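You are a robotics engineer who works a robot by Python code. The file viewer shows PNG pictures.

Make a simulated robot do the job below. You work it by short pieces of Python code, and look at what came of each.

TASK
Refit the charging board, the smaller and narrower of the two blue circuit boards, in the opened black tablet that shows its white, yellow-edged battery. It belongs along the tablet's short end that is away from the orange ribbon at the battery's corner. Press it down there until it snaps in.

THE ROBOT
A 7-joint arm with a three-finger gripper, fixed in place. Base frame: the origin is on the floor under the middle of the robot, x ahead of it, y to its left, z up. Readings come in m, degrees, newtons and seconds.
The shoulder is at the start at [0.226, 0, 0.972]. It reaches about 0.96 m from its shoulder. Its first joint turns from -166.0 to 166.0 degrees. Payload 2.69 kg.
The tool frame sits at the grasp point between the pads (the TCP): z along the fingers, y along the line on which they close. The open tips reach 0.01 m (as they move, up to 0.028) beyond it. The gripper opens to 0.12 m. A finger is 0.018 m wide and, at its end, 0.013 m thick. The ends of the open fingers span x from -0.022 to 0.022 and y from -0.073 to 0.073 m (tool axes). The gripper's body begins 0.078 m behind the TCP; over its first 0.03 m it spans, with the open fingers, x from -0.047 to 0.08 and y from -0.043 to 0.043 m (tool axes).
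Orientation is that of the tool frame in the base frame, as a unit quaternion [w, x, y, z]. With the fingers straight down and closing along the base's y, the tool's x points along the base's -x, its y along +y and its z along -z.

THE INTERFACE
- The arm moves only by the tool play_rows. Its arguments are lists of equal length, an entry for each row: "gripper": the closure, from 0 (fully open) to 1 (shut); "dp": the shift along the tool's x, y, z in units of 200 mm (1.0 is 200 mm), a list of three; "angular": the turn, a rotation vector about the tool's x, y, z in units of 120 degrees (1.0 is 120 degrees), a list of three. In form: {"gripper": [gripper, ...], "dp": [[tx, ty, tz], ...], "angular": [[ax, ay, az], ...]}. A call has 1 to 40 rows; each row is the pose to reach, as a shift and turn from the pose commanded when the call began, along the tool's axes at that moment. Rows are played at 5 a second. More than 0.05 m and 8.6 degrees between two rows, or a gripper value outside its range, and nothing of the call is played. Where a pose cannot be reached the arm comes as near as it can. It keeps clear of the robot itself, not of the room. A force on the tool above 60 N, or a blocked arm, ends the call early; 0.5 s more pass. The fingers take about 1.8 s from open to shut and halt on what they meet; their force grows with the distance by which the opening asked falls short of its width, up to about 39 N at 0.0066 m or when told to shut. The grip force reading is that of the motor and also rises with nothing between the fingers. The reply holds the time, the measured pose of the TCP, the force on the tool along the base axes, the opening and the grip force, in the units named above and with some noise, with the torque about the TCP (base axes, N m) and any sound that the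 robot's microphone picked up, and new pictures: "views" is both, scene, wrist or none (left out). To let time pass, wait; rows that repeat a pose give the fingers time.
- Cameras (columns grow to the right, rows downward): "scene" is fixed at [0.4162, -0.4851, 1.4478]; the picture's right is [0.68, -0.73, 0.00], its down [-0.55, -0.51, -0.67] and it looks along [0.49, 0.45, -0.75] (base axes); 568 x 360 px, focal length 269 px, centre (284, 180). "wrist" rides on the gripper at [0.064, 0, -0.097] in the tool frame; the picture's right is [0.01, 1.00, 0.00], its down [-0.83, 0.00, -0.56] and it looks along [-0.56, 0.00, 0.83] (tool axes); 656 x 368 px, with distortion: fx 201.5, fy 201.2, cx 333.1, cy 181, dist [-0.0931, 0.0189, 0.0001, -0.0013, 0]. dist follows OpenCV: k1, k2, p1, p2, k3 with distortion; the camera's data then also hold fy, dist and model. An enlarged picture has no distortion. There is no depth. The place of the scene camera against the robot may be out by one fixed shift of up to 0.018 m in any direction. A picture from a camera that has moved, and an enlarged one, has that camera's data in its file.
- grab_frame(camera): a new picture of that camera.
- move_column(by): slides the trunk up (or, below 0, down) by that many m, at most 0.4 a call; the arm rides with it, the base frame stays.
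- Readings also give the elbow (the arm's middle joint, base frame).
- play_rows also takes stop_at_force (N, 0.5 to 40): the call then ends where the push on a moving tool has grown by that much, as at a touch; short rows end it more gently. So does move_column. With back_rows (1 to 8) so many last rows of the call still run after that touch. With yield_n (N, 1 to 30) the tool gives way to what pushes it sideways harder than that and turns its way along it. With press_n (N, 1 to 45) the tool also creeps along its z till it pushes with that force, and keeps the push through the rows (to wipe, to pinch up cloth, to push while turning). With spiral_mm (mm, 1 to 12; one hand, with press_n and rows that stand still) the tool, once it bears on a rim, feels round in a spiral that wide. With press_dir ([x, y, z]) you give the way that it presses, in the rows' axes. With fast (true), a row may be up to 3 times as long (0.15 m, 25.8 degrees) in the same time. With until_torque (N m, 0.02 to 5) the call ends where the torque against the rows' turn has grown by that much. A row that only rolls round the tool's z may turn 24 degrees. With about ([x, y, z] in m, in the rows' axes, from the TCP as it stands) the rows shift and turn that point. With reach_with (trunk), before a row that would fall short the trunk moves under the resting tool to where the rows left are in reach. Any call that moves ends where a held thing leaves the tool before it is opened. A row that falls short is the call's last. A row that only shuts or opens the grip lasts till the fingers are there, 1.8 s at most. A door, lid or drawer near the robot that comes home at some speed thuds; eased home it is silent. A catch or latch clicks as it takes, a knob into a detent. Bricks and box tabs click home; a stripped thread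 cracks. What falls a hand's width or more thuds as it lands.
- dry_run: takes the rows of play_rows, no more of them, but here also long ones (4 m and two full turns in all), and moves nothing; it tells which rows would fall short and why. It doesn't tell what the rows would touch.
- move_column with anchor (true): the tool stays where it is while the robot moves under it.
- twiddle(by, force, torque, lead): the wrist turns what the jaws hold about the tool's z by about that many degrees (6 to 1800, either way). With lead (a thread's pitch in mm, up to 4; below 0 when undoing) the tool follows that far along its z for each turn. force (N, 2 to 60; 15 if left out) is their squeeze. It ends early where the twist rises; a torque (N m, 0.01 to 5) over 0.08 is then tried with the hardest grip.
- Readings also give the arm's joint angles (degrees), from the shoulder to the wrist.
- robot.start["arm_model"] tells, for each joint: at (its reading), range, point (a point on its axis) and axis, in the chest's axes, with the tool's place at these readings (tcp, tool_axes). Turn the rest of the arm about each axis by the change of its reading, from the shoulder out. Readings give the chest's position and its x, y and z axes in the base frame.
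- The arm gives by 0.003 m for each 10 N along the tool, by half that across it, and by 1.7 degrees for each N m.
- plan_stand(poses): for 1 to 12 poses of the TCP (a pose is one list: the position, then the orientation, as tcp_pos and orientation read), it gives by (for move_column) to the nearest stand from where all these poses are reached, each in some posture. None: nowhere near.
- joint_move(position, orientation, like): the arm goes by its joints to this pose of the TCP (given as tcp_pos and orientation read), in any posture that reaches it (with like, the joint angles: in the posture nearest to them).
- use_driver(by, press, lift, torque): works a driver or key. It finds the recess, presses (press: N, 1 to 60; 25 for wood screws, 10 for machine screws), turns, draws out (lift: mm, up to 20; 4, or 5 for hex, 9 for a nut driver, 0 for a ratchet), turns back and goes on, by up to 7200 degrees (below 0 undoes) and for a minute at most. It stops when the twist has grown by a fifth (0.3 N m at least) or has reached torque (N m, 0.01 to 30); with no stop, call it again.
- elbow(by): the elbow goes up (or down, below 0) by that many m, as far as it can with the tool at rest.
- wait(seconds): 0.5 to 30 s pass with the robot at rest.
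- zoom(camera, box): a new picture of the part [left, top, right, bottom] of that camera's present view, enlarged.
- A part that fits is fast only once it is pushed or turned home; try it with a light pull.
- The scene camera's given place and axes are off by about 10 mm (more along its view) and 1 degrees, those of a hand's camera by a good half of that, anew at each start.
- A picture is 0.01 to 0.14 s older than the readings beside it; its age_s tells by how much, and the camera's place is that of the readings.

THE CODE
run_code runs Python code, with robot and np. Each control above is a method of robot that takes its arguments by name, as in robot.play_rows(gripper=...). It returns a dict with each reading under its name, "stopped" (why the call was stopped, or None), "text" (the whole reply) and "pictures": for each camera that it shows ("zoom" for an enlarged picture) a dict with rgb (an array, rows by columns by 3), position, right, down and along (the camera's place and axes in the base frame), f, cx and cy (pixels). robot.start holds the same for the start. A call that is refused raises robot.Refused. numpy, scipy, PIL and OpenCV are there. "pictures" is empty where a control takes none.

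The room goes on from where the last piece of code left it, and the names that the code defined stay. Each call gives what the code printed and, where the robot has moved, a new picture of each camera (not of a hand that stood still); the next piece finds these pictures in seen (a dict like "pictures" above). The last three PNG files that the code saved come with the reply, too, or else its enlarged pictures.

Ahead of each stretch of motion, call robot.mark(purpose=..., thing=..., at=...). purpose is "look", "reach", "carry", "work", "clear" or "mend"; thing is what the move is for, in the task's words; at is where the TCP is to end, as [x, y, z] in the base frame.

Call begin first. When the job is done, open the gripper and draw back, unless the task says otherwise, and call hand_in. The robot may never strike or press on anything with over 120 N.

Request:
begin()

```text
The code runs in /workdir/runs/start0.
time_s: 0.0
tcp_pos: [0.5707, -0.0571, 0.9633]
orientation: [0.0, 0.0, 1.0, 0.0]
ft_force: [0.4, 0.0, -0.9]
ft_torque: [0.0, -0.01, -0.01]
finger_gap: 0.1196
grasp_force: 0.1
joint angles: [-56.7, 108.3, 61.9, 120.7, 59.2, 102.9, 107.8]
elbow: [0.435, 0.2664, 1.1026]
trunk travel left (down, up): [-0.549, 0.064]
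chest position: [0.1265, 0.0003, 0.9725]
chest axes: [[1.0, 0.0004, 0.0], [-0.0004, 1.0, 0.0], [0.0, 0.0, 1.0]]
at 0 s; pictures: scene, wrist
```

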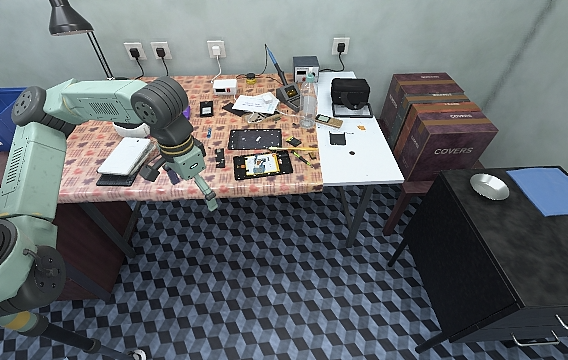

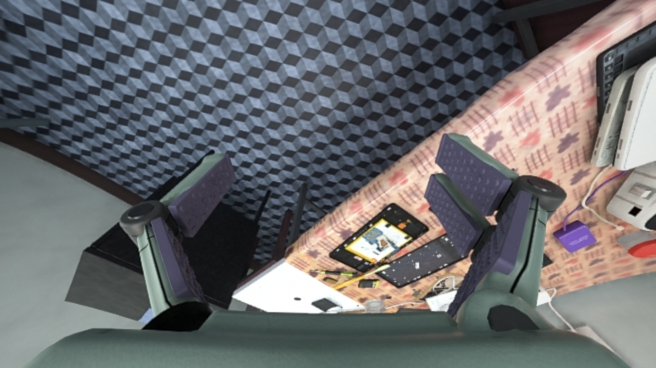

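```python
from PIL import Image
print({k:(v if k not in('pictures',) else None) for k,v in robot.start.items()})
for k,p in robot.start['pictures'].items():
    print(k,{a:b for a,b in p.items() if a!='rgb'})
z1=robot.zoom(camera='scene',box=[180,90,340,200])
z2=robot.zoom(camera='scene',box=[220,130,315,190])
z3=robot.zoom(camera='scene',box=[175,110,270,170])
for z in (z1,z2,z3):
    p=z['pictures']['zoom'];print(p['rgb'].shape,{a:b for a,b in p.items() if a!='rgb'})
```

```text
{'stopped': None, 'text': 'time_s: 0.0\ntcp_pos: [0.5707, -0.0571, 0.9633]\norientation: [0.0, 0.0, 1.0, 0.0]\nft_force: [0.4, 0.0, -0.9]\nft_torque: [0.0, -0.01, -0.01]\nfinger_gap: 0.1196\ngrasp_force: 0.1\njoint angles: [-56.7, 108.3, 61.9, 120.7, 59.2, 102.9, 107.8]\nelbow: [0.435, 0.2664, 1.1026]\ntrunk travel left (down, up): [-0.549, 0.064]\nchest position: [0.1265, 0.0003, 0.9725]\nchest axes: [[1.0, 0.0004, 0.0], [-0.0004, 1.0, 0.0], [0.0, 0.0, 1.0]]', 'time_s': 0.0, 'tcp_pos': [0.5707, -0.0571, 0.9633], 'orientation': [0.0, 0.0, 1.0, 0.0], 'ft_force': [0.4, 0.0, -0.9], 'ft_torque': [0.0, -0.01, -0.01], 'finger_gap': 0.1196, 'grasp_force': 0.1, 'joint angles': [-56.7, 108.3, 61.9, 120.7, 59.2, 102.9, 107.8], 'elbow': [0.435, 0.2664, 1.1026], 'trunk travel left (down, up)': [-0.549, 0.064], 'chest position': [0.1265, 0.0003, 0.9725], 'chest axes': [[1.0, 0.0004, 0.0], [-0.0004, 1.0, 0.0], [0.0, 0.0, 1.0]], 'pictures': None, 'arm_model': {'at': [-56.74, 108.35, 61.88, 120.74, 59.19, 102.92, 107.76], 'range': [[-164.0, 164.0], [-66.0, 124.0], [-147.0, 147.0], [2.0, 147.0], [-164.0, 164.0], [-115.0, 115.0], [-172.0, 172.0]], 'point': [[0.1, 0.0, 0.1], [0.1, 0.0, 0.0], [0.1562, 0.0857, 0.034], [0.3106, 0.2643, 0.1291], [0.3725, 0.1705, 0.1725], [0.4454, -0.0567, 0.2272], [0.4454, -0.0567,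 0.1572]], 'axis': [[0.0, 0.0, -1.0], [0.8362, -0.5485, 0.0], [0.5206, 0.7937, 0.3148], [0.5464, -0.0264, -0.8371], [0.2978, -0.9281, 0.2237], [0.9522, 0.3055, -0.0001], [0.0, -0.0001, -1.0]], 'slides': [False, False, False, False, False, False, False], 'tcp': [0.4454, -0.0567, -0.0082], 'tool_axes': [[-1.0, -0.0004, 0.0], [-0.0004, 1.0, -0.0001], [0.0, -0.0001, -1.0]]}}
scene {'position': array([ 0.4162, -0.4851,  1.4478]), 'right': array([ 0.6795, -0.7336,  0.    ]), 'down': array([-0.5479, -0.5075, -0.665 ]), 'along': array([ 0.4879,  0.4519, -0.7468]), 'f': 268.6, 'cx': 284.0, 'cy': 180.0, 'age_s': 0.097}
wrist {'position': array([ 0.5071, -0.0562,  1.0597]), 'right': array([-6.4e-03,  1.0e+00,  7.0e-04]), 'down': array([0.8308, 0.005 , 0.5565]), 'along': array([ 0.5565,  0.0042, -0.8309]), 'f': 201.5, 'cx': 333.1, 'cy': 181.0, 'fy': 201.2, 'dist': array([-0.0931,  0.0189,  0.0001, -0.0013,  0.    ]), 'model': 'radial', 'age_s': 0.024}
(360, 568, 3) {'position': array([ 0.4162, -0.4851,  1.4478]), 'right': array([ 0.6795, -0.7336,  0.    ]), 'down': array([-0.5479, -0.5075, -0.665 ]), 'along': array([ 0.4879,  0.4519, -0.7468]), 'f': 879.0, 'cx': 362.5, 'cy': 294.5, 'age_s': 0.097}
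(360, 568, 3) {'position': array([ 0.4162, -0.4851,  1.4478]), 'right': array([ 0.6795, -0.7336,  0.    ]), 'down': array([-0.5479, -0.5075, -0.665 ]), 'along': array([ 0.4879,  0.4519, -0.7468]), 'f': 1605.9, 'cx': 382.7, 'cy': 299.6, 'age_s': 0.097}
(360, 568, 3) {'position': array([ 0.4162, -0.4851,  1.4478]), 'right': array([ 0.6795, -0.7336,  0.    ]), 'down': array([-0.5479, -0.5075, -0.665 ]), 'along': array([ 0.4879,  0.4519, -0.7468]), 'f': 1605.9, 'cx': 651.7, 'cy': 419.2, 'age_s': 0.097}
at 0 s; pictures: 002_zoom.png, 003_zoom.png, 004_zoom.png
```

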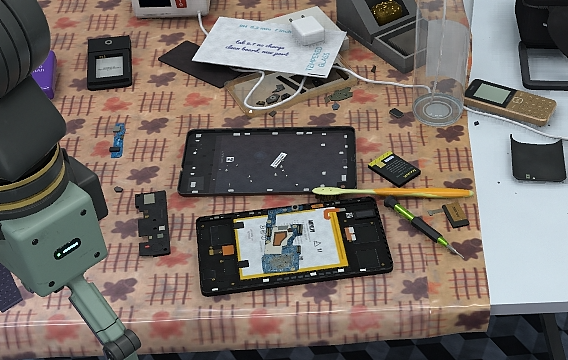

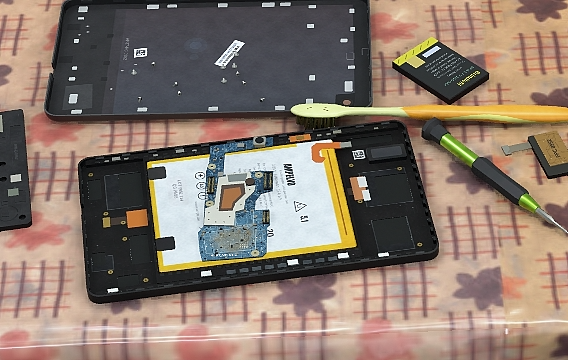

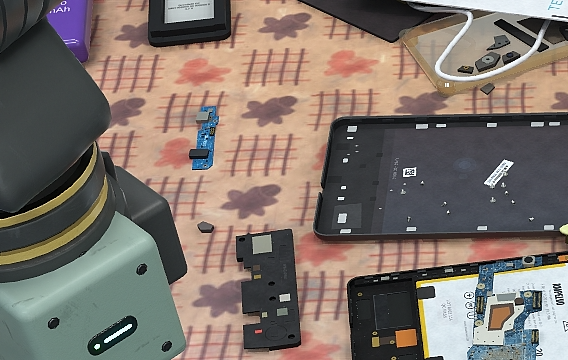

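```python
import cv2
def up(p,name,s=2):
    im=Image.fromarray(p['rgb']); im.resize((im.width*s,im.height*s),Image.LANCZOS).save(name)
za=robot.zoom(camera='scene',box=[190,119,228,143])['pictures']['zoom']
zb=robot.zoom(camera='scene',box=[222,151,272,183])['pictures']['zoom']
zc=robot.zoom(camera='scene',box=[254,146,304,178])['pictures']['zoom']
up(za,'a.png');up(zb,'b.png');up(zc,'c.png')
for p in (za,zb,zc): print({a:b for a,b in p.items() if a in('f','cx','cy')})
```

```text
{'f': 4014.8, 'cx': 1405.1, 'cy': 912.4}
{'f': 3021.7, 'cx': 700.2, 'cy': 326.2}
{'f': 3021.7, 'cx': 340.2, 'cy': 382.5}
at 0 s; pictures: a.png, b.png, c.png
```

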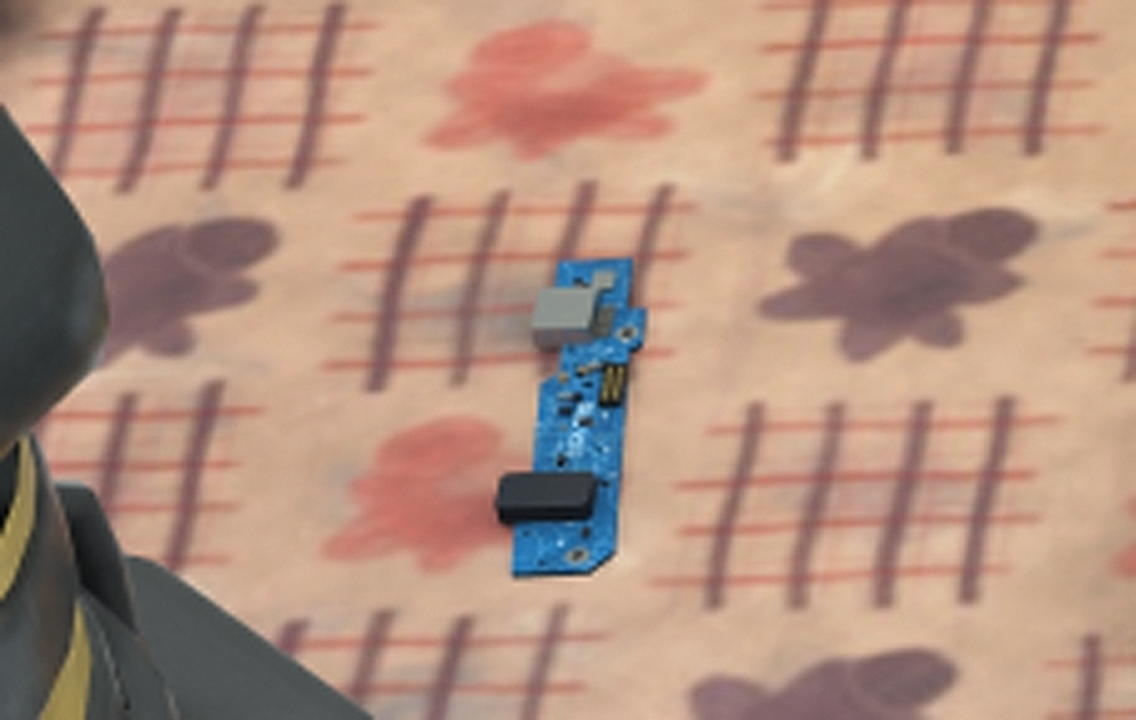

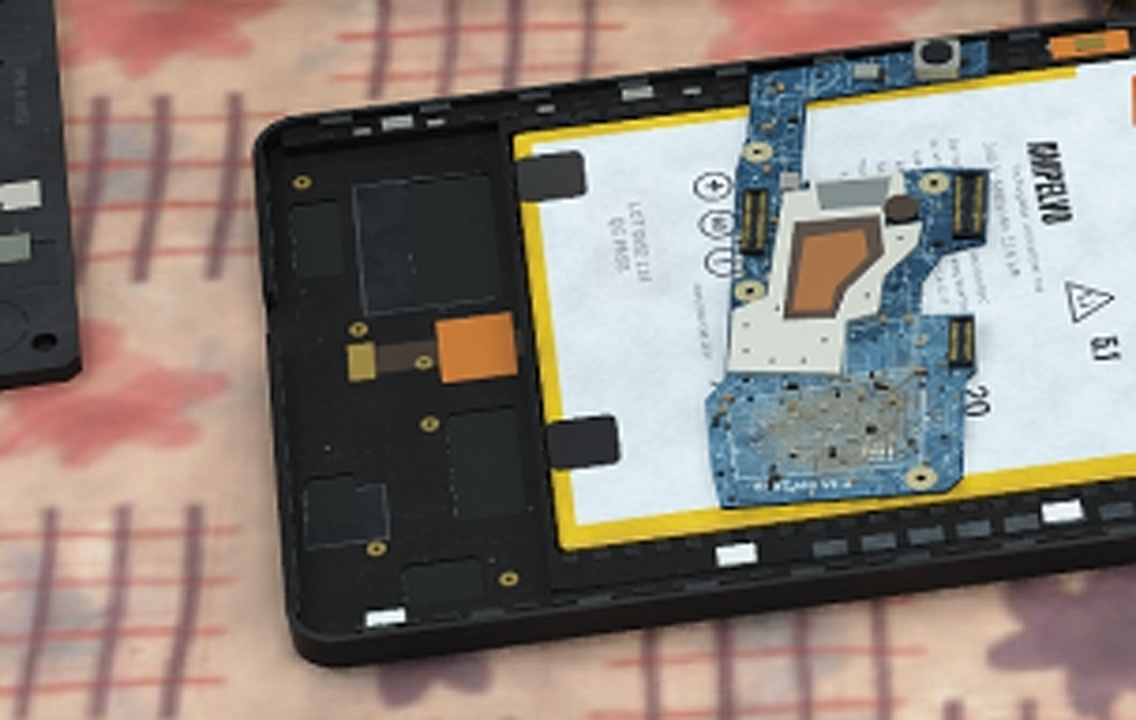

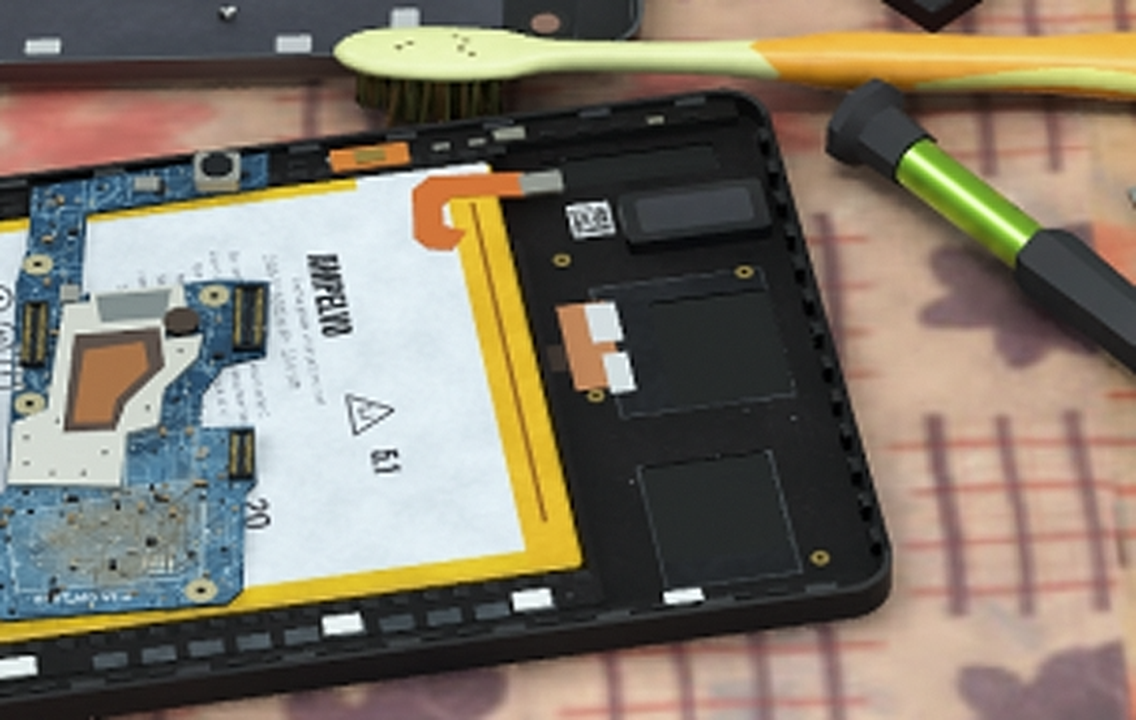

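```python
wa=robot.zoom(camera='wrist',box=[315,195,455,285])['pictures']['zoom']
wb=robot.zoom(camera='wrist',box=[365,195,445,250])['pictures']['zoom']
wc=robot.zoom(camera='wrist',box=[400,170,600,300])['pictures']['zoom']
up(wa,'a.png');up(wb,'b.png');up(wc,'c.png')
for p in (wa,wb,wc): print(p['rgb'].shape,{a:b for a,b in p.items() if a!='rgb'})
```

```text
(373, 656, 3) {'position': array([ 0.5071, -0.0562,  1.0597]), 'right': array([-6.4e-03,  1.0e+00,  7.0e-04]), 'down': array([0.8308, 0.005 , 0.5565]), 'along': array([ 0.5565,  0.0042, -0.8309]), 'f': 778.3, 'cx': 113.3, 'cy': -54.3, 'age_s': 0.024}
(373, 656, 3) {'position': array([ 0.5071, -0.0562,  1.0597]), 'right': array([-6.4e-03,  1.0e+00,  7.0e-04]), 'down': array([0.8308, 0.005 , 0.5565]), 'along': array([ 0.5565,  0.0042, -0.8309]), 'f': 1295.9, 'cx': -150.3, 'cy': -90.3, 'age_s': 0.024}
(373, 656, 3) {'position': array([ 0.5071, -0.0562,  1.0597]), 'right': array([-6.4e-03,  1.0e+00,  7.0e-04]), 'down': array([0.8308, 0.005 , 0.5565]), 'along': array([ 0.5565,  0.0042, -0.8309]), 'f': 509.5, 'cx': -141.3, 'cy': 31.7, 'age_s': 0.024}
at 0 s; pictures: a.png, b.png, c.png
```

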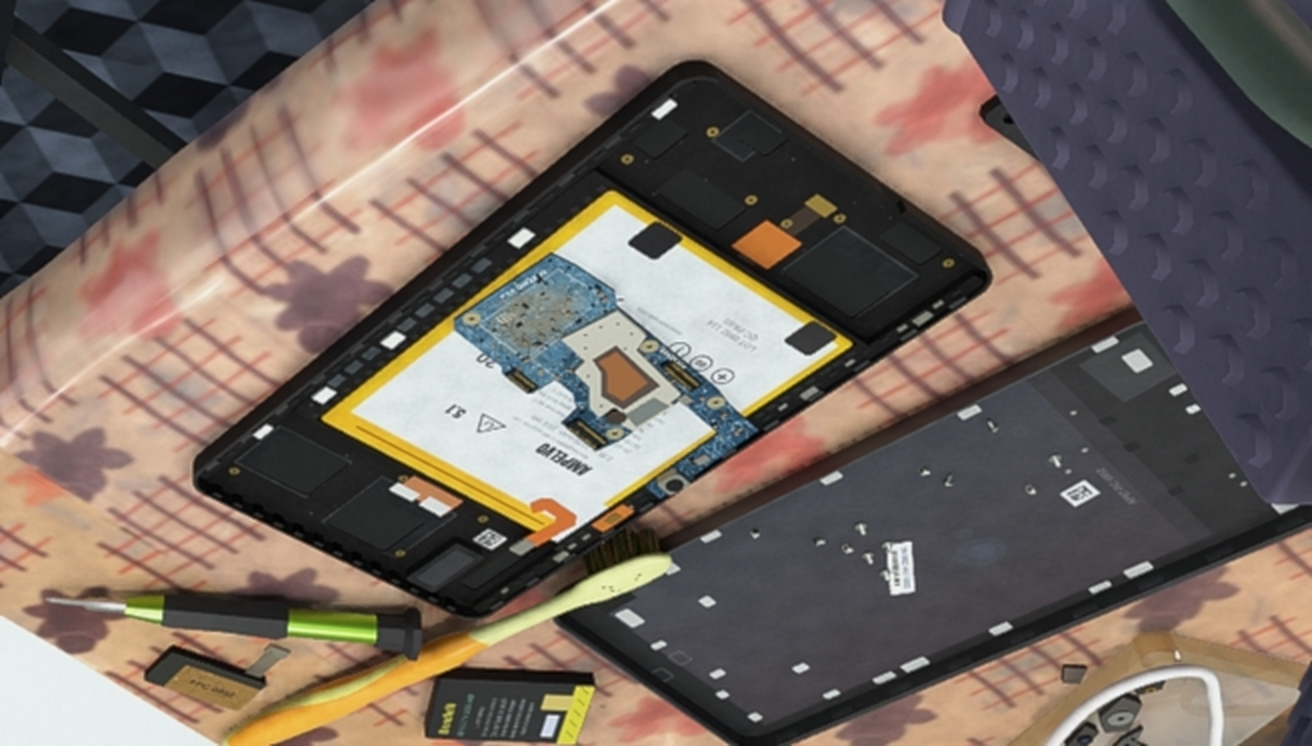

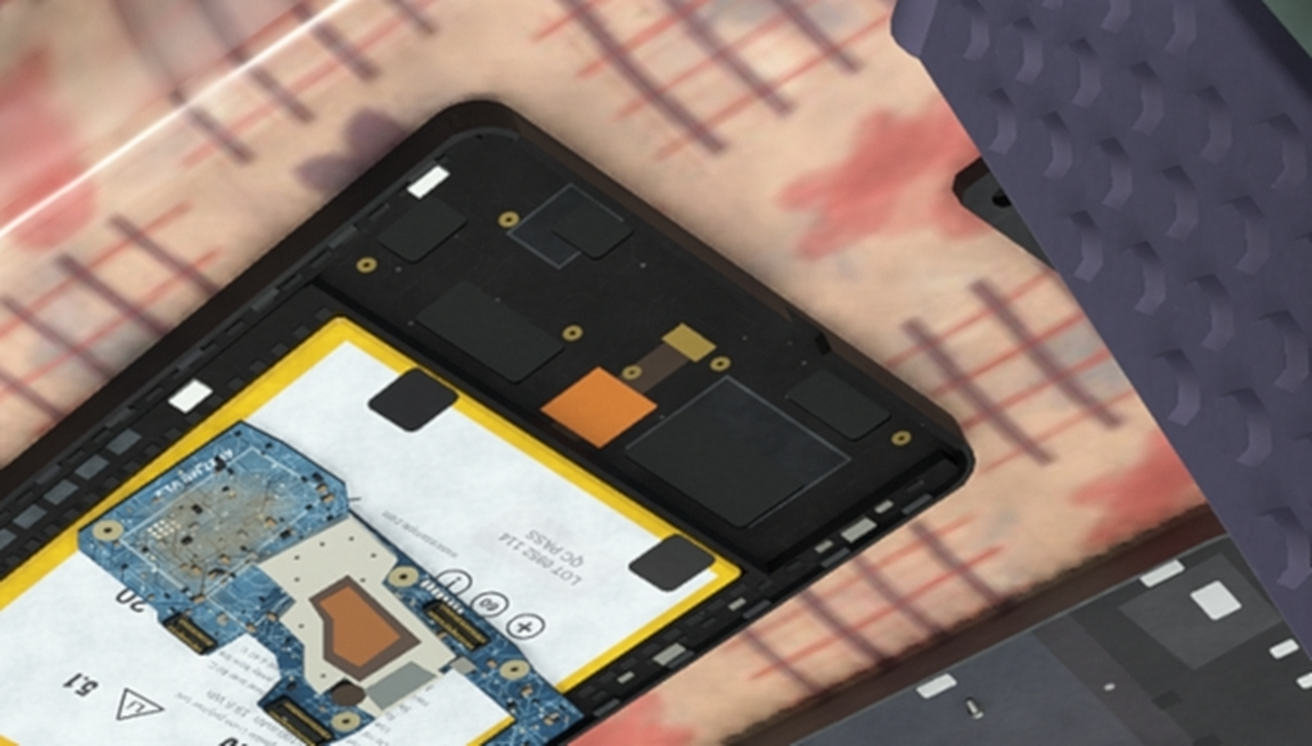

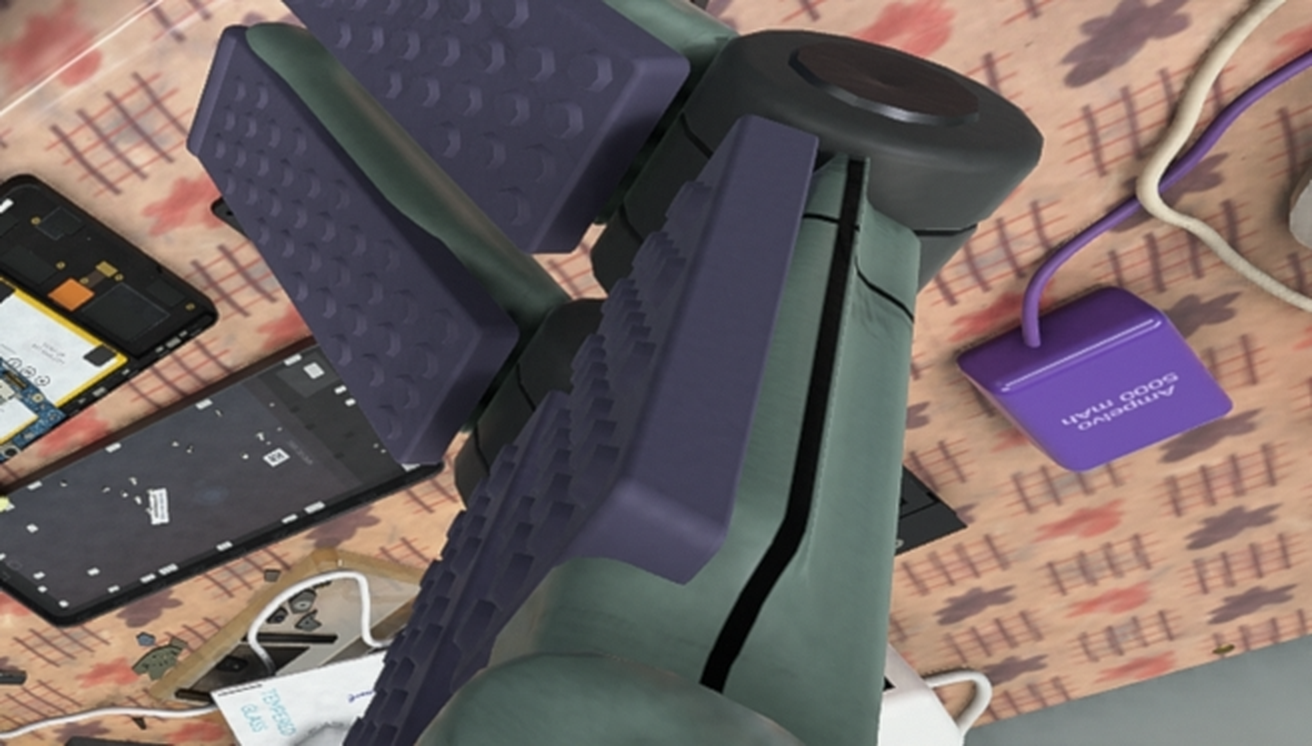

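```python
def ray(p,u,v,s=2):
    # u,v in picture upscaled by s
    u=(u+0.5)/s-0.5; v=(v+0.5)/s-0.5
    d=p['along']+p['right']*(u-p['cx'])/p['f']+p['down']*(v-p['cy'])/p['f']
    return np.array(p['position']),d/np.linalg.norm(d)
def onz(p,u,v,z,s=2):
    o,d=ray(p,u,v,s); return o+d*(z-o[2])/d[2]
def tri(rs):
    A=np.zeros((3,3));b=np.zeros(3)
    for o,d in rs:
        M=np.eye(3)-np.outer(d,d);A+=M;b+=M@o
    x=np.linalg.solve(A,b)
    return x,[np.linalg.norm(np.cross(x-o,d)) for o,d in rs]
np.set_printoptions(precision=4,suppress=True)
S={'b0':(302,182),'b1':(358,329),'b2':(423,362),'b3':(430,424),'b4':(376,548),'b5':(508,579),'batA':(562,549),'batB':(513,135)}
W={'b0':(901,438),'b1':(720,364),'b2':(632,373),'b3':(572,333),'b4':(508,219),'b5':(366,265),'batA':(338,317),'batB':(742,572)}
for k in S:
    x,e=tri([ray(zb,*S[k]),ray(wb,*W[k])]);print(k,x,np.round(e,4))
for s_,w_ in [((820,557),(234,471)),((744,272),(400,553)),((561,260),(483,519))]:
    print(tri([ray(zc,*s_),ray(wa,*w_)]))
```

```text
b0 [0.821  0.1373 0.763 ] [0.0053 0.0053]
b1 [0.8063 0.1057 0.7611] [0.005 0.005]
b2 [0.8086 0.0924 0.7609] [0.0049 0.0049]
b3 [0.8009 0.0818 0.7598] [0.0047 0.0047]
b4 [0.7784 0.0684 0.7582] [0.0044 0.0044]
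b5 [0.7877 0.0478 0.7587] [0.0043 0.0043]
batA [0.7957 0.0439 0.7621] [0.0043 0.0043]
batB [0.8498 0.1172 0.7663] [0.0051 0.0051]
(array([ 0.9144, -0.0532,  0.7624]), [np.float64(0.003577988734117603), np.float64(0.003577988734117572)])
(array([ 0.9534, -0.0008,  0.7637]), [np.float64(0.004183058752609684), np.float64(0.004183058752609703)])
(array([0.9352, 0.0236, 0.7637]), [np.float64(0.004431062011628962), np.float64(0.004431062011628939)])
at 0 s; pictures: none, as the robot has not moved
```

```python
B={'h1':(627,333),'h2':(577,555),'tl':(558,261),'tr':(632,259),'bl':(513,573),'br':(593,572),'br2':(616,551),'r3':(629,355),'l1':(540,383),'l2':(560,370),'e1':(646,310),'e2':(644,345)}
Bp={k:onz(za,*v,0.757) for k,v in B.items()}
for k,v in Bp.items(): print(k,v)
print(np.linalg.norm(Bp['h1']-Bp['h2']))
Tp={k:onz(zb,*v,0.76) for k,v in S.items()}
for k,v in Tp.items(): print(k,v)
print(np.linalg.norm(Tp['b1']-Tp['b4']))
d=Bp['l1']-Bp['bl'];print(np.degrees(np.arctan2(d[1],d[0])))
d=Bp['tr']-Bp['br2'];print(np.degrees(np.arctan2(d[1],d[0])))
d=Bp['h1']-Bp['h2'];print(np.degrees(np.arctan2(d[1],d[0])))
d=Tp['batB']-Tp['batA'];print(np.degrees(np.arctan2(d[1],d[0])))
d=Tp['b1']-Tp['b4'];print(np.degrees(np.arctan2(d[1],d[0])))
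def ortho(p,c,ang,z,w,h,res=0.0001):
    # top view: picture's up along heading ang; centre c
    a=np.radians(ang);U=np.array([np.cos(a),np.sin(a),0]);Rr=np.array([np.sin(a),-np.cos(a),0])
    nx,ny=int(round(w/res)),int(round(h/res))
    X,Y=np.meshgrid((np.arange(nx)-nx/2)*res,(ny/2-np.arange(ny))*res)
    P=np.array([c[0],c[1],z])+X[...,None]*Rr+Y[...,None]*U-p['position']
    zz=P@p['along']
    u=P@p['right']/zz*p['f']+p['cx'];v=P@p['down']/zz*p['f']+p['cy']
    return cv2.remap(p['rgb'],u.astype('f4'),v.astype('f4'),cv2.INTER_CUBIC)
cB=(Bp['tl']+Bp['tr']+Bp['bl']+Bp['br2'])/4
o1=ortho(za,cB,47,0.757,0.05,0.12,0.000125)
o2=ortho(zb,(Tp['b1']+Tp['b4'])/2,54,0.76,0.07,0.12,0.000125)
o2=(255*(o2/255)**0.6).astype('u1')
Image.fromarray(np.hstack([o1,o2])).save('a.png')
```

```text
h1 [0.865  0.3415 0.757 ]
h2 [0.8313 0.3076 0.757 ]
tl [0.8683 0.3616 0.757 ]
tr [0.8756 0.3544 0.757 ]
bl [0.8232 0.3108 0.757 ]
br [0.8306 0.3032 0.757 ]
br2 [0.8354 0.3045 0.757 ]
r3 [0.8623 0.3374 0.757 ]
l1 [0.8502 0.3413 0.757 ]
l2 [0.8538 0.3416 0.757 ]
e1 [0.87   0.3437 0.757 ]
e2 [0.865  0.3376 0.757 ]
0.047803481952271666
b0 [0.819  0.1333 0.76  ]
b1 [0.8031 0.1007 0.76  ]
b2 [0.8053 0.0875 0.76  ]
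b3 [0.797  0.0763 0.76  ]
b4 [0.7737 0.0623 0.76  ]
b5 [0.7833 0.0424 0.76  ]
batA [0.7931 0.041  0.76  ]
batB [0.85   0.1163 0.76  ]
0.04837549729134594
48.45553702132634
51.14843243971421
45.12563037003381
52.97458642895346
52.63355962720127
at 0 s; pictures: a.png
```

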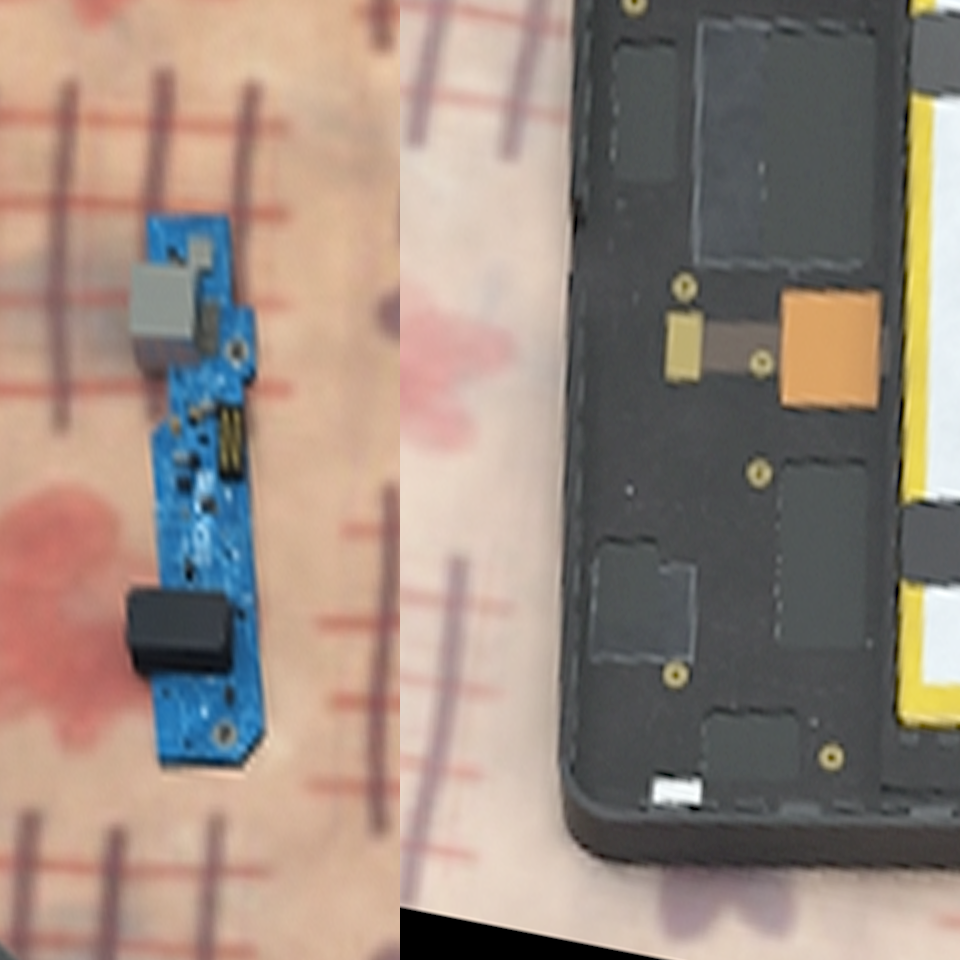

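```python
from scipy.spatial.transform import Rotation as Rot, Slerp
R0=np.diag([-1.,1,-1])
def Ryaw(y): return Rot.from_euler('z',y,degrees=True).as_matrix()@R0
def q2R(q): return Rot.from_quat([q[1],q[2],q[3],q[0]]).as_matrix()
def R2q(R):
    q=Rot.from_matrix(R).as_quat(); return [q[3],q[0],q[1],q[2]]
cmd={'p':np.array(robot.start['tcp_pos']),'R':R0.copy(),'g':0.0}
def rows_from(poses):
    g=[];dp=[];an=[]
    for p,R,gg in poses:
        g.append(float(gg));dp.append((cmd['R'].T@(p-cmd['p'])/0.2).tolist())
        an.append((np.degrees(Rot.from_matrix(cmd['R'].T@R).as_rotvec())/120).tolist())
    return dict(gripper=g,dp=dp,angular=an)
def path(p,R,g,n,via=None):
    p=np.array(p,float);out=[]
    sl=Slerp([0,1],Rot.from_matrix([cmd['R'],R]))
    for i in range(1,n+1):
        t=i/n;s=0.5-0.5*np.cos(np.pi*t)
        pts=[cmd['p']]+([np.array(v,float) for v in via] if via else [])+[p]
        while len(pts)>1: pts=[a*(1-s)+b*s for a,b in zip(pts[:-1],pts[1:])]
        out.append((pts[0],sl(min(1,s)).as_matrix(),cmd['g']+(g-cmd['g'])*t))
    return out
def play(poses,**kw):
    global last
    r=robot.play_rows(**rows_from(poses),**kw); last=r
    if r['stopped'] is None: cmd.update(p=poses[-1][0].copy(),R=poses[-1][1].copy(),g=poses[-1][2])
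    else: cmd.update(p=np.array(r['tcp_pos']),R=poses[-1][1].copy(),g=poses[-1][2])
    print(r['text']); return r
print(robot.plan_stand(poses=[[0.84,0.325,0.785]+R2q(Ryaw(46)),[0.84,0.325,0.84]+R2q(Ryaw(46)),[0.78,0.08,0.785]+R2q(Ryaw(53))])['text'])
print(robot.dry_run(**rows_from(path([0.84,0.325,0.83],Ryaw(46),0.7,20)))['text'])
# start views for later calibration
views=[]
def shot(box,cam='wrist'):
    r=robot.zoom(camera=cam,box=[int(b) for b in box]); return r['pictures']['zoom']
r=robot.grab_frame(camera='wrist');print(r.keys(),r['text'])
zg=shot([185,170,245,215],'scene');up(zg,'a.png')
zf=shot([150,140,260,240]);up(zf,'b.png')
```

```text
by: None
every row is in reach
dict_keys(['stopped', 'text', 'taken', 'pictures']) taken
at 0 s; pictures: scene, wrist, a.png, b.png
```

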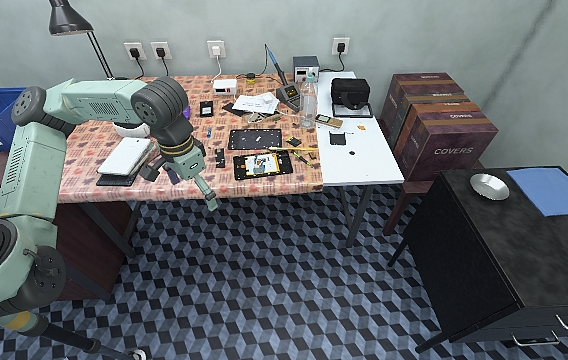

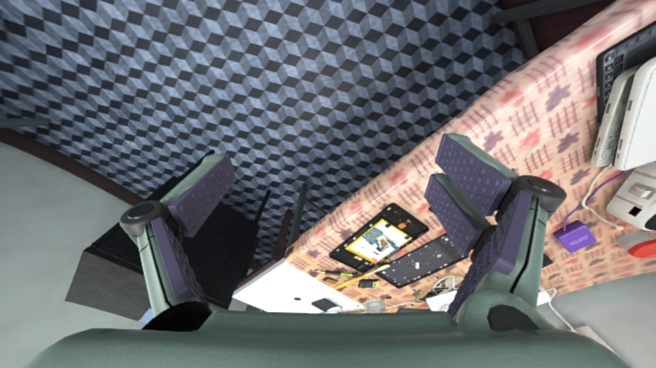

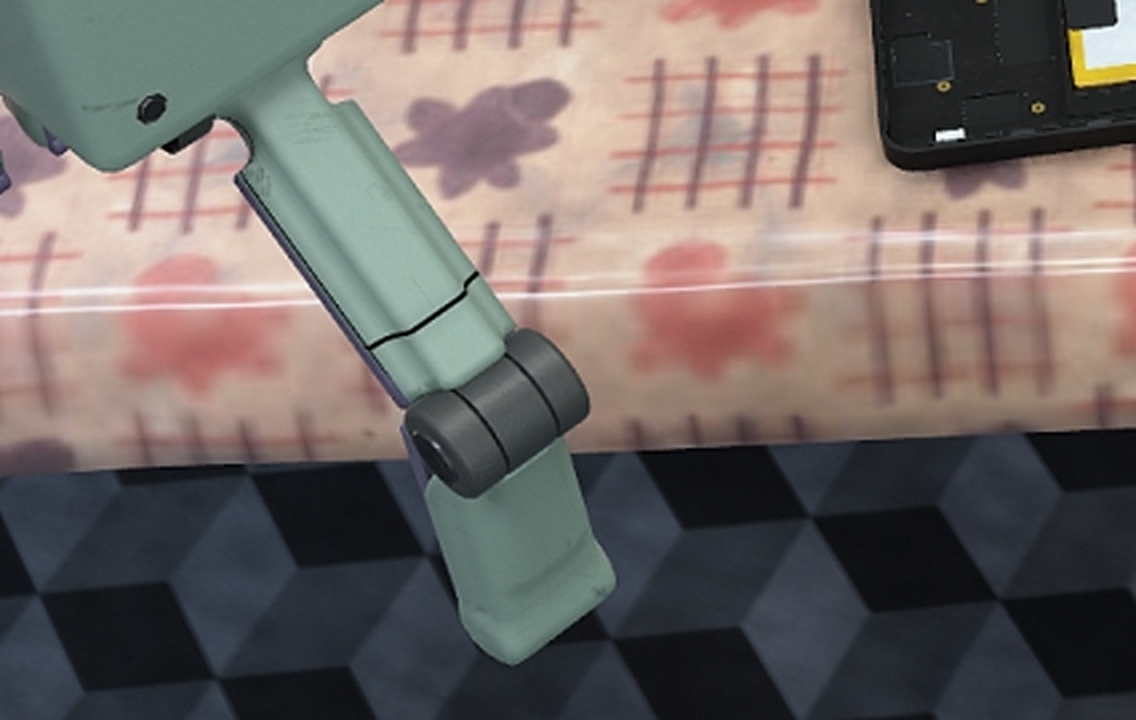

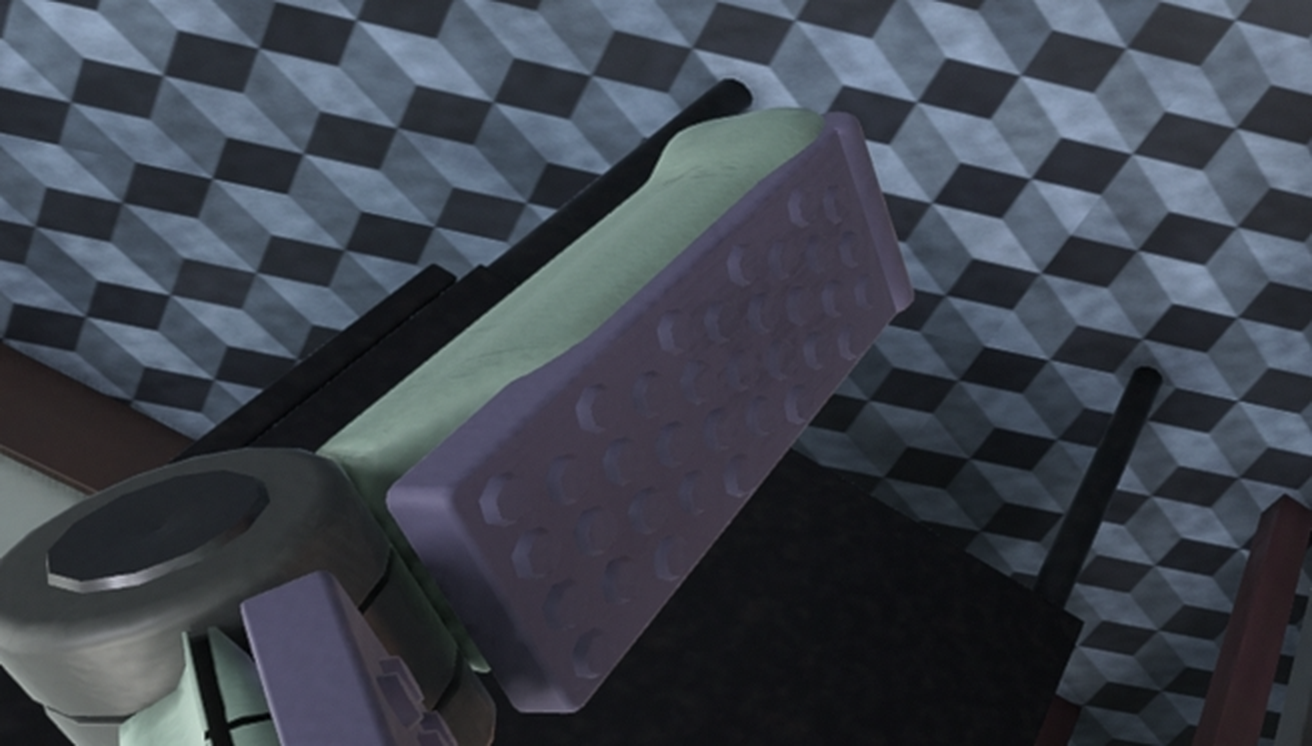

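```python
for P in ([0.84,0.325,0.785],[0.84,0.325,0.84],[0.85,0.335,0.785],[0.86,0.345,0.785],[0.78,0.08,0.785]):
    print(P,robot.plan_stand(poses=[P+R2q(Ryaw(46))])['text'],'|',robot.dry_run(**rows_from(path(P,Ryaw(46),0.7,20)))['text'])
```

```text
[0.84, 0.325, 0.785] by: None | every row is in reach
[0.84, 0.325, 0.84] by: None | every row is in reach
[0.85, 0.335, 0.785] by: None | every row is in reach
[0.86, 0.345, 0.785] by: None | every row is in reach
[0.78, 0.08, 0.785] by: 0.0 | every row is in reach
at 0 s; pictures: scene, wrist
```

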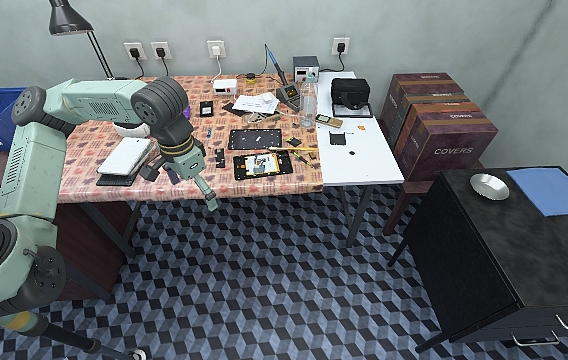

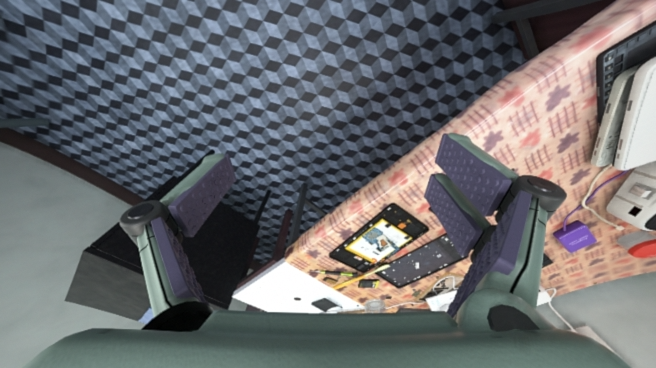

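```python
robot.mark(purpose='reach',thing='charging board',at=[0.735,0.15,0.87])
r1=play(path([0.735,0.15,0.87],Ryaw(30),0.6,12))
def proj(p,X):
    P=np.array(X)-p['position'];x=P@p['right']/(P@p['along']);y=P@p['down']/(P@p['along'])
    if 'dist' in p:
        k1,k2,p1,p2,k3=p['dist'];r2=x*x+y*y;f=1+k1*r2+k2*r2*r2
        x,y=x*f+2*p1*x*y+p2*(r2+2*x*x),y*f+p1*(r2+2*y*y)+2*p2*x*y
    return np.array([x*p['f']+p['cx'],y*p.get('fy',p['f'])+p['cy']])
def look(X,w,cam='wrist'):
    p=robot.grab_frame(camera=cam)['pictures'][cam]
    H,Wd=p['rgb'].shape[:2]
    u,v=proj(p,X);h=w*H/Wd
    u=np.clip(u,w/2,Wd-w/2);v=np.clip(v,h/2,H-h/2)
    return shot([round(u-w/2),round(v-h/2),round(u+w/2),round(v+h/2)],cam)
def upg(p,name,s=2,g=0.6):
    im=Image.fromarray((255*(p['rgb']/255)**g).astype('u1')); im.resize((im.width*s,im.height*s),Image.LANCZOS).save(name)
v1a=look([0.795,0.09,0.76],200);v1b=look([0.80,0.112,0.76],90);v1c=look([0.775,0.075,0.76],90)
upg(v1a,'a.png');upg(v1b,'b.png');upg(v1c,'c.png')
```

```text
time_s: 2.9
tcp_pos: [0.7356, 0.1521, 0.87]
orientation: [-0.002, -0.258, 0.966, 0.0]
ft_force: [-0.2, 0.1, 0.0]
ft_torque: [0.0, 0.04, 0.0]
finger_gap: 0.0475
grasp_force: 0.0
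joint angles: [-64.1, 102.1, 82.1, 92.6, 77.4, 97.3, 119.9]
elbow: [0.4113, 0.2978, 1.0511]
joints allow a turn about the tool's z of: [50.0, -300.0]
trunk travel left (down, up): [-0.549, 0.064]
chest position: [0.1256, 0.0002, 0.9721]
chest axes: [[1.0, 0.0, 0.0001], [0.0, 1.0, 0.0], [-0.0001, 0.0, 1.0]]
at 3 s; pictures: scene, wrist, a.png, b.png, c.png
```

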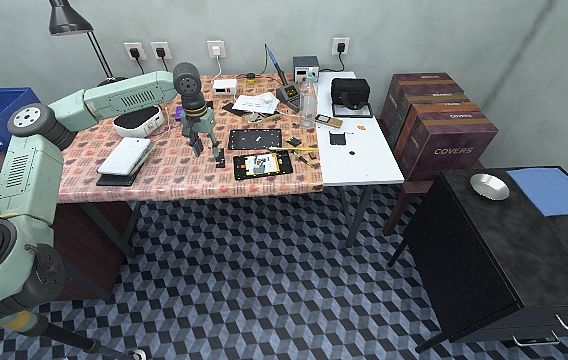

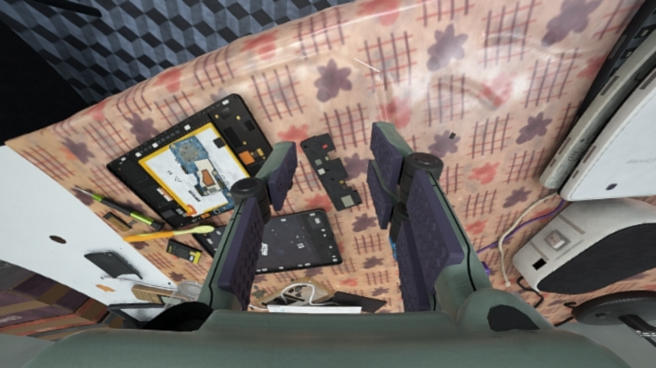

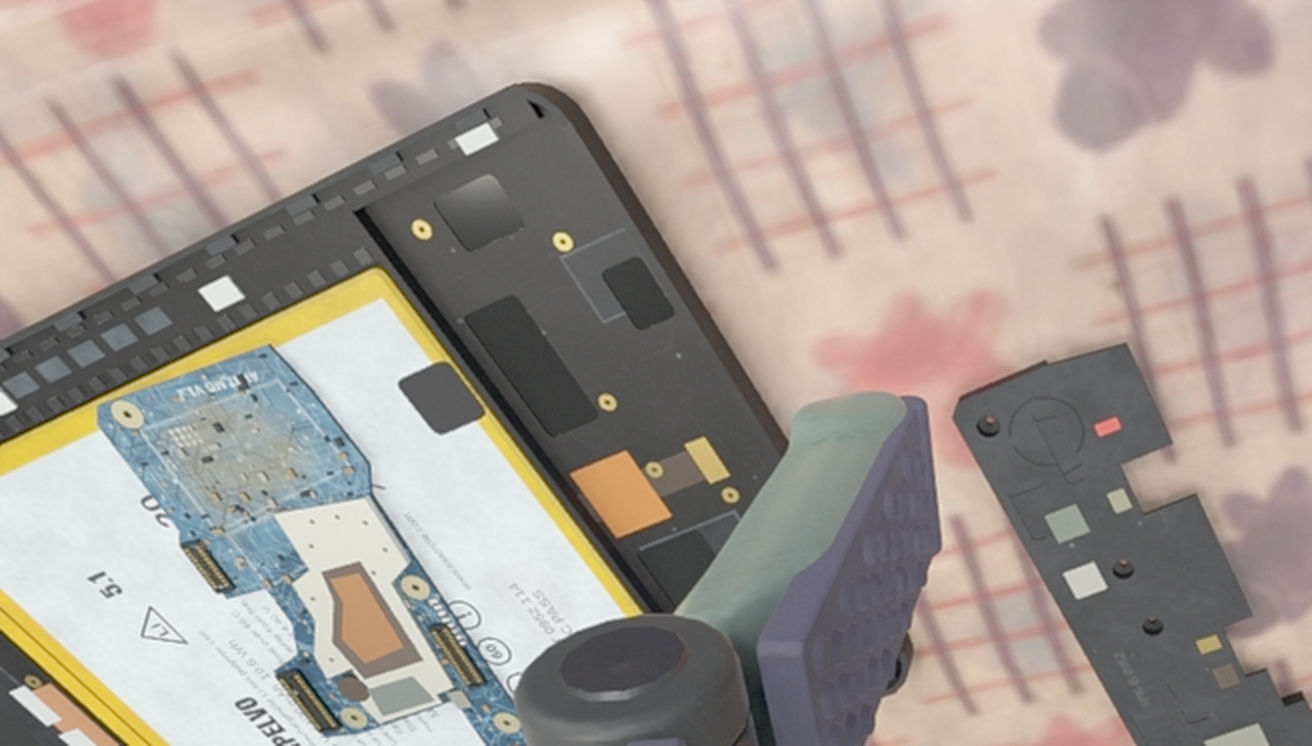

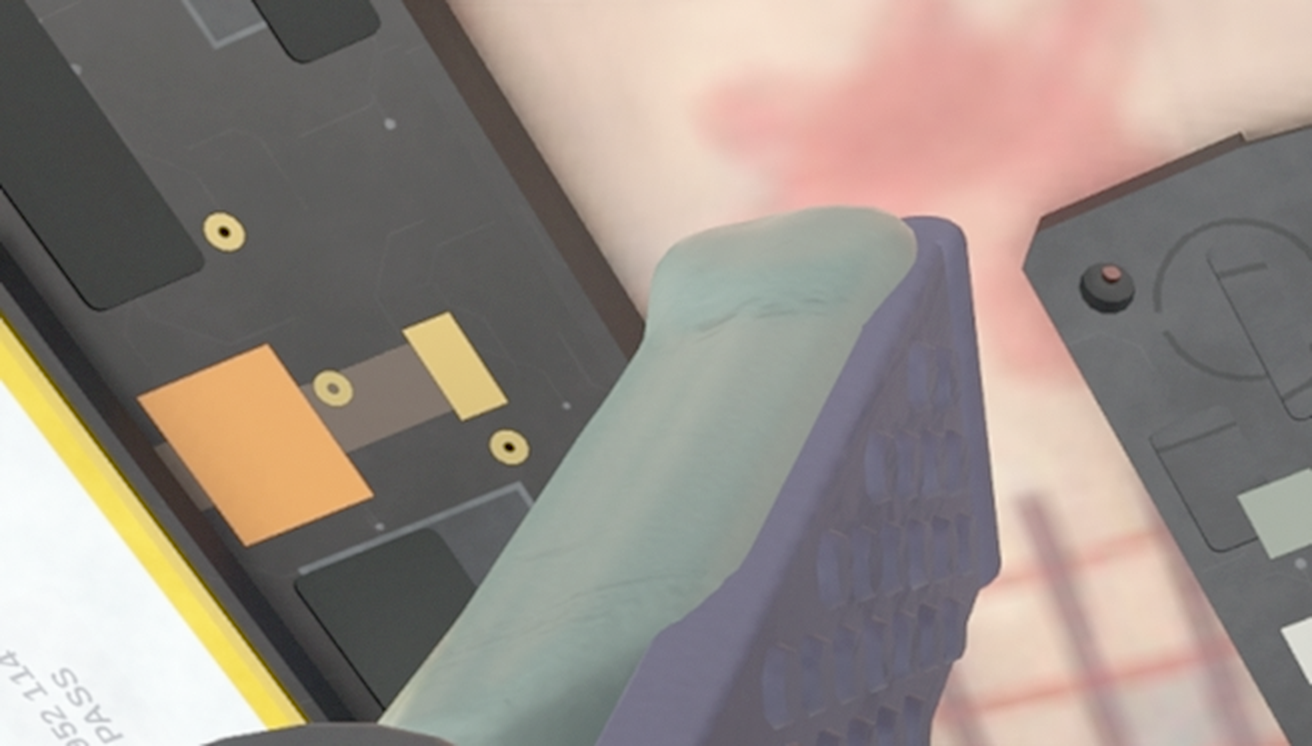

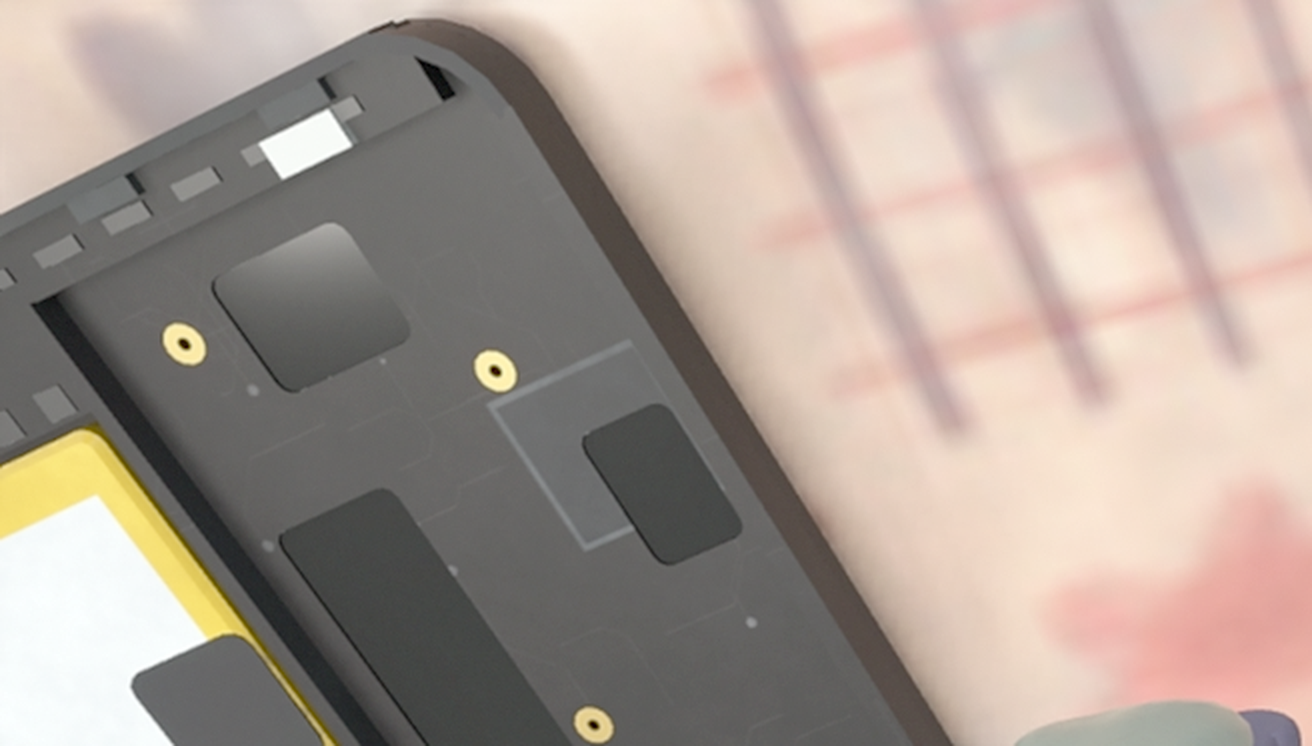

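```python
for k,(p,uv) in {'b4':(v1c,(495,371)),'b5':(v1c,(184,344)),'b3':(v1c,(593,724)),'b1':(v1b,(509,447)),'b2':(v1b,(333,388)),'batA':(v1c,(88,428))}.items():
    print(k,tri([ray(p,*uv),ray(wb,*W[k])]))
print('white',tri([ray(v1c,305,144),ray(wb,428,181)]))
print({a:b for a,b in v1c.items() if a!='rgb'})
def avg(box,cam,n=8):
    ps=[shot(box,cam) for i in range(n)];p=dict(ps[0]);p['rgb']=np.mean([q['rgb'] for q in ps],0).astype('f4');return p
sn=avg([224,152,254,171],'scene');upg(sn,'a.png',2,0.45)
sn2=avg([224,165,254,184],'scene');upg(sn2,'b.png',2,0.45)
sf=shot([180,130,235,165],'scene');up(sf,'c.png')
```

```text
b4 (array([0.7742, 0.0666, 0.77  ]), [np.float64(0.001490872877695946), np.float64(0.001490872877695904)])
b5 (array([0.7836, 0.0468, 0.77  ]), [np.float64(0.0013496990437143375), np.float64(0.0013496990437144331)])
b3 (array([0.797 , 0.0806, 0.7708]), [np.float64(0.001358042602059139), np.float64(0.0013580426020593141)])
b1 (array([0.8031, 0.1047, 0.7714]), [np.float64(0.001408108374171267), np.float64(0.0014081083741710515)])
b2 (array([0.8051, 0.0914, 0.7713]), [np.float64(0.0013194016917344581), np.float64(0.0013194016917343848)])
batA (array([0.7917, 0.0431, 0.7729]), [np.float64(0.0012955050699292002), np.float64(0.0012955050699290146)])
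white (array([0.7641, 0.0522, 0.773 ]), [np.float64(0.0015102524595255083), np.float64(0.0015102524595254922)])
{'position': array([0.6806, 0.1194, 0.9676]), 'right': array([-0.5032,  0.8642,  0.0011]), 'down': array([0.7205, 0.4188, 0.5527]), 'along': array([ 0.4772,  0.2789, -0.8333]), 'f': 1351.4, 'cx': 901.6, 'cy': 623.0, 'age_s': 0.02}
at 3 s; pictures: a.png, b.png, c.png
```

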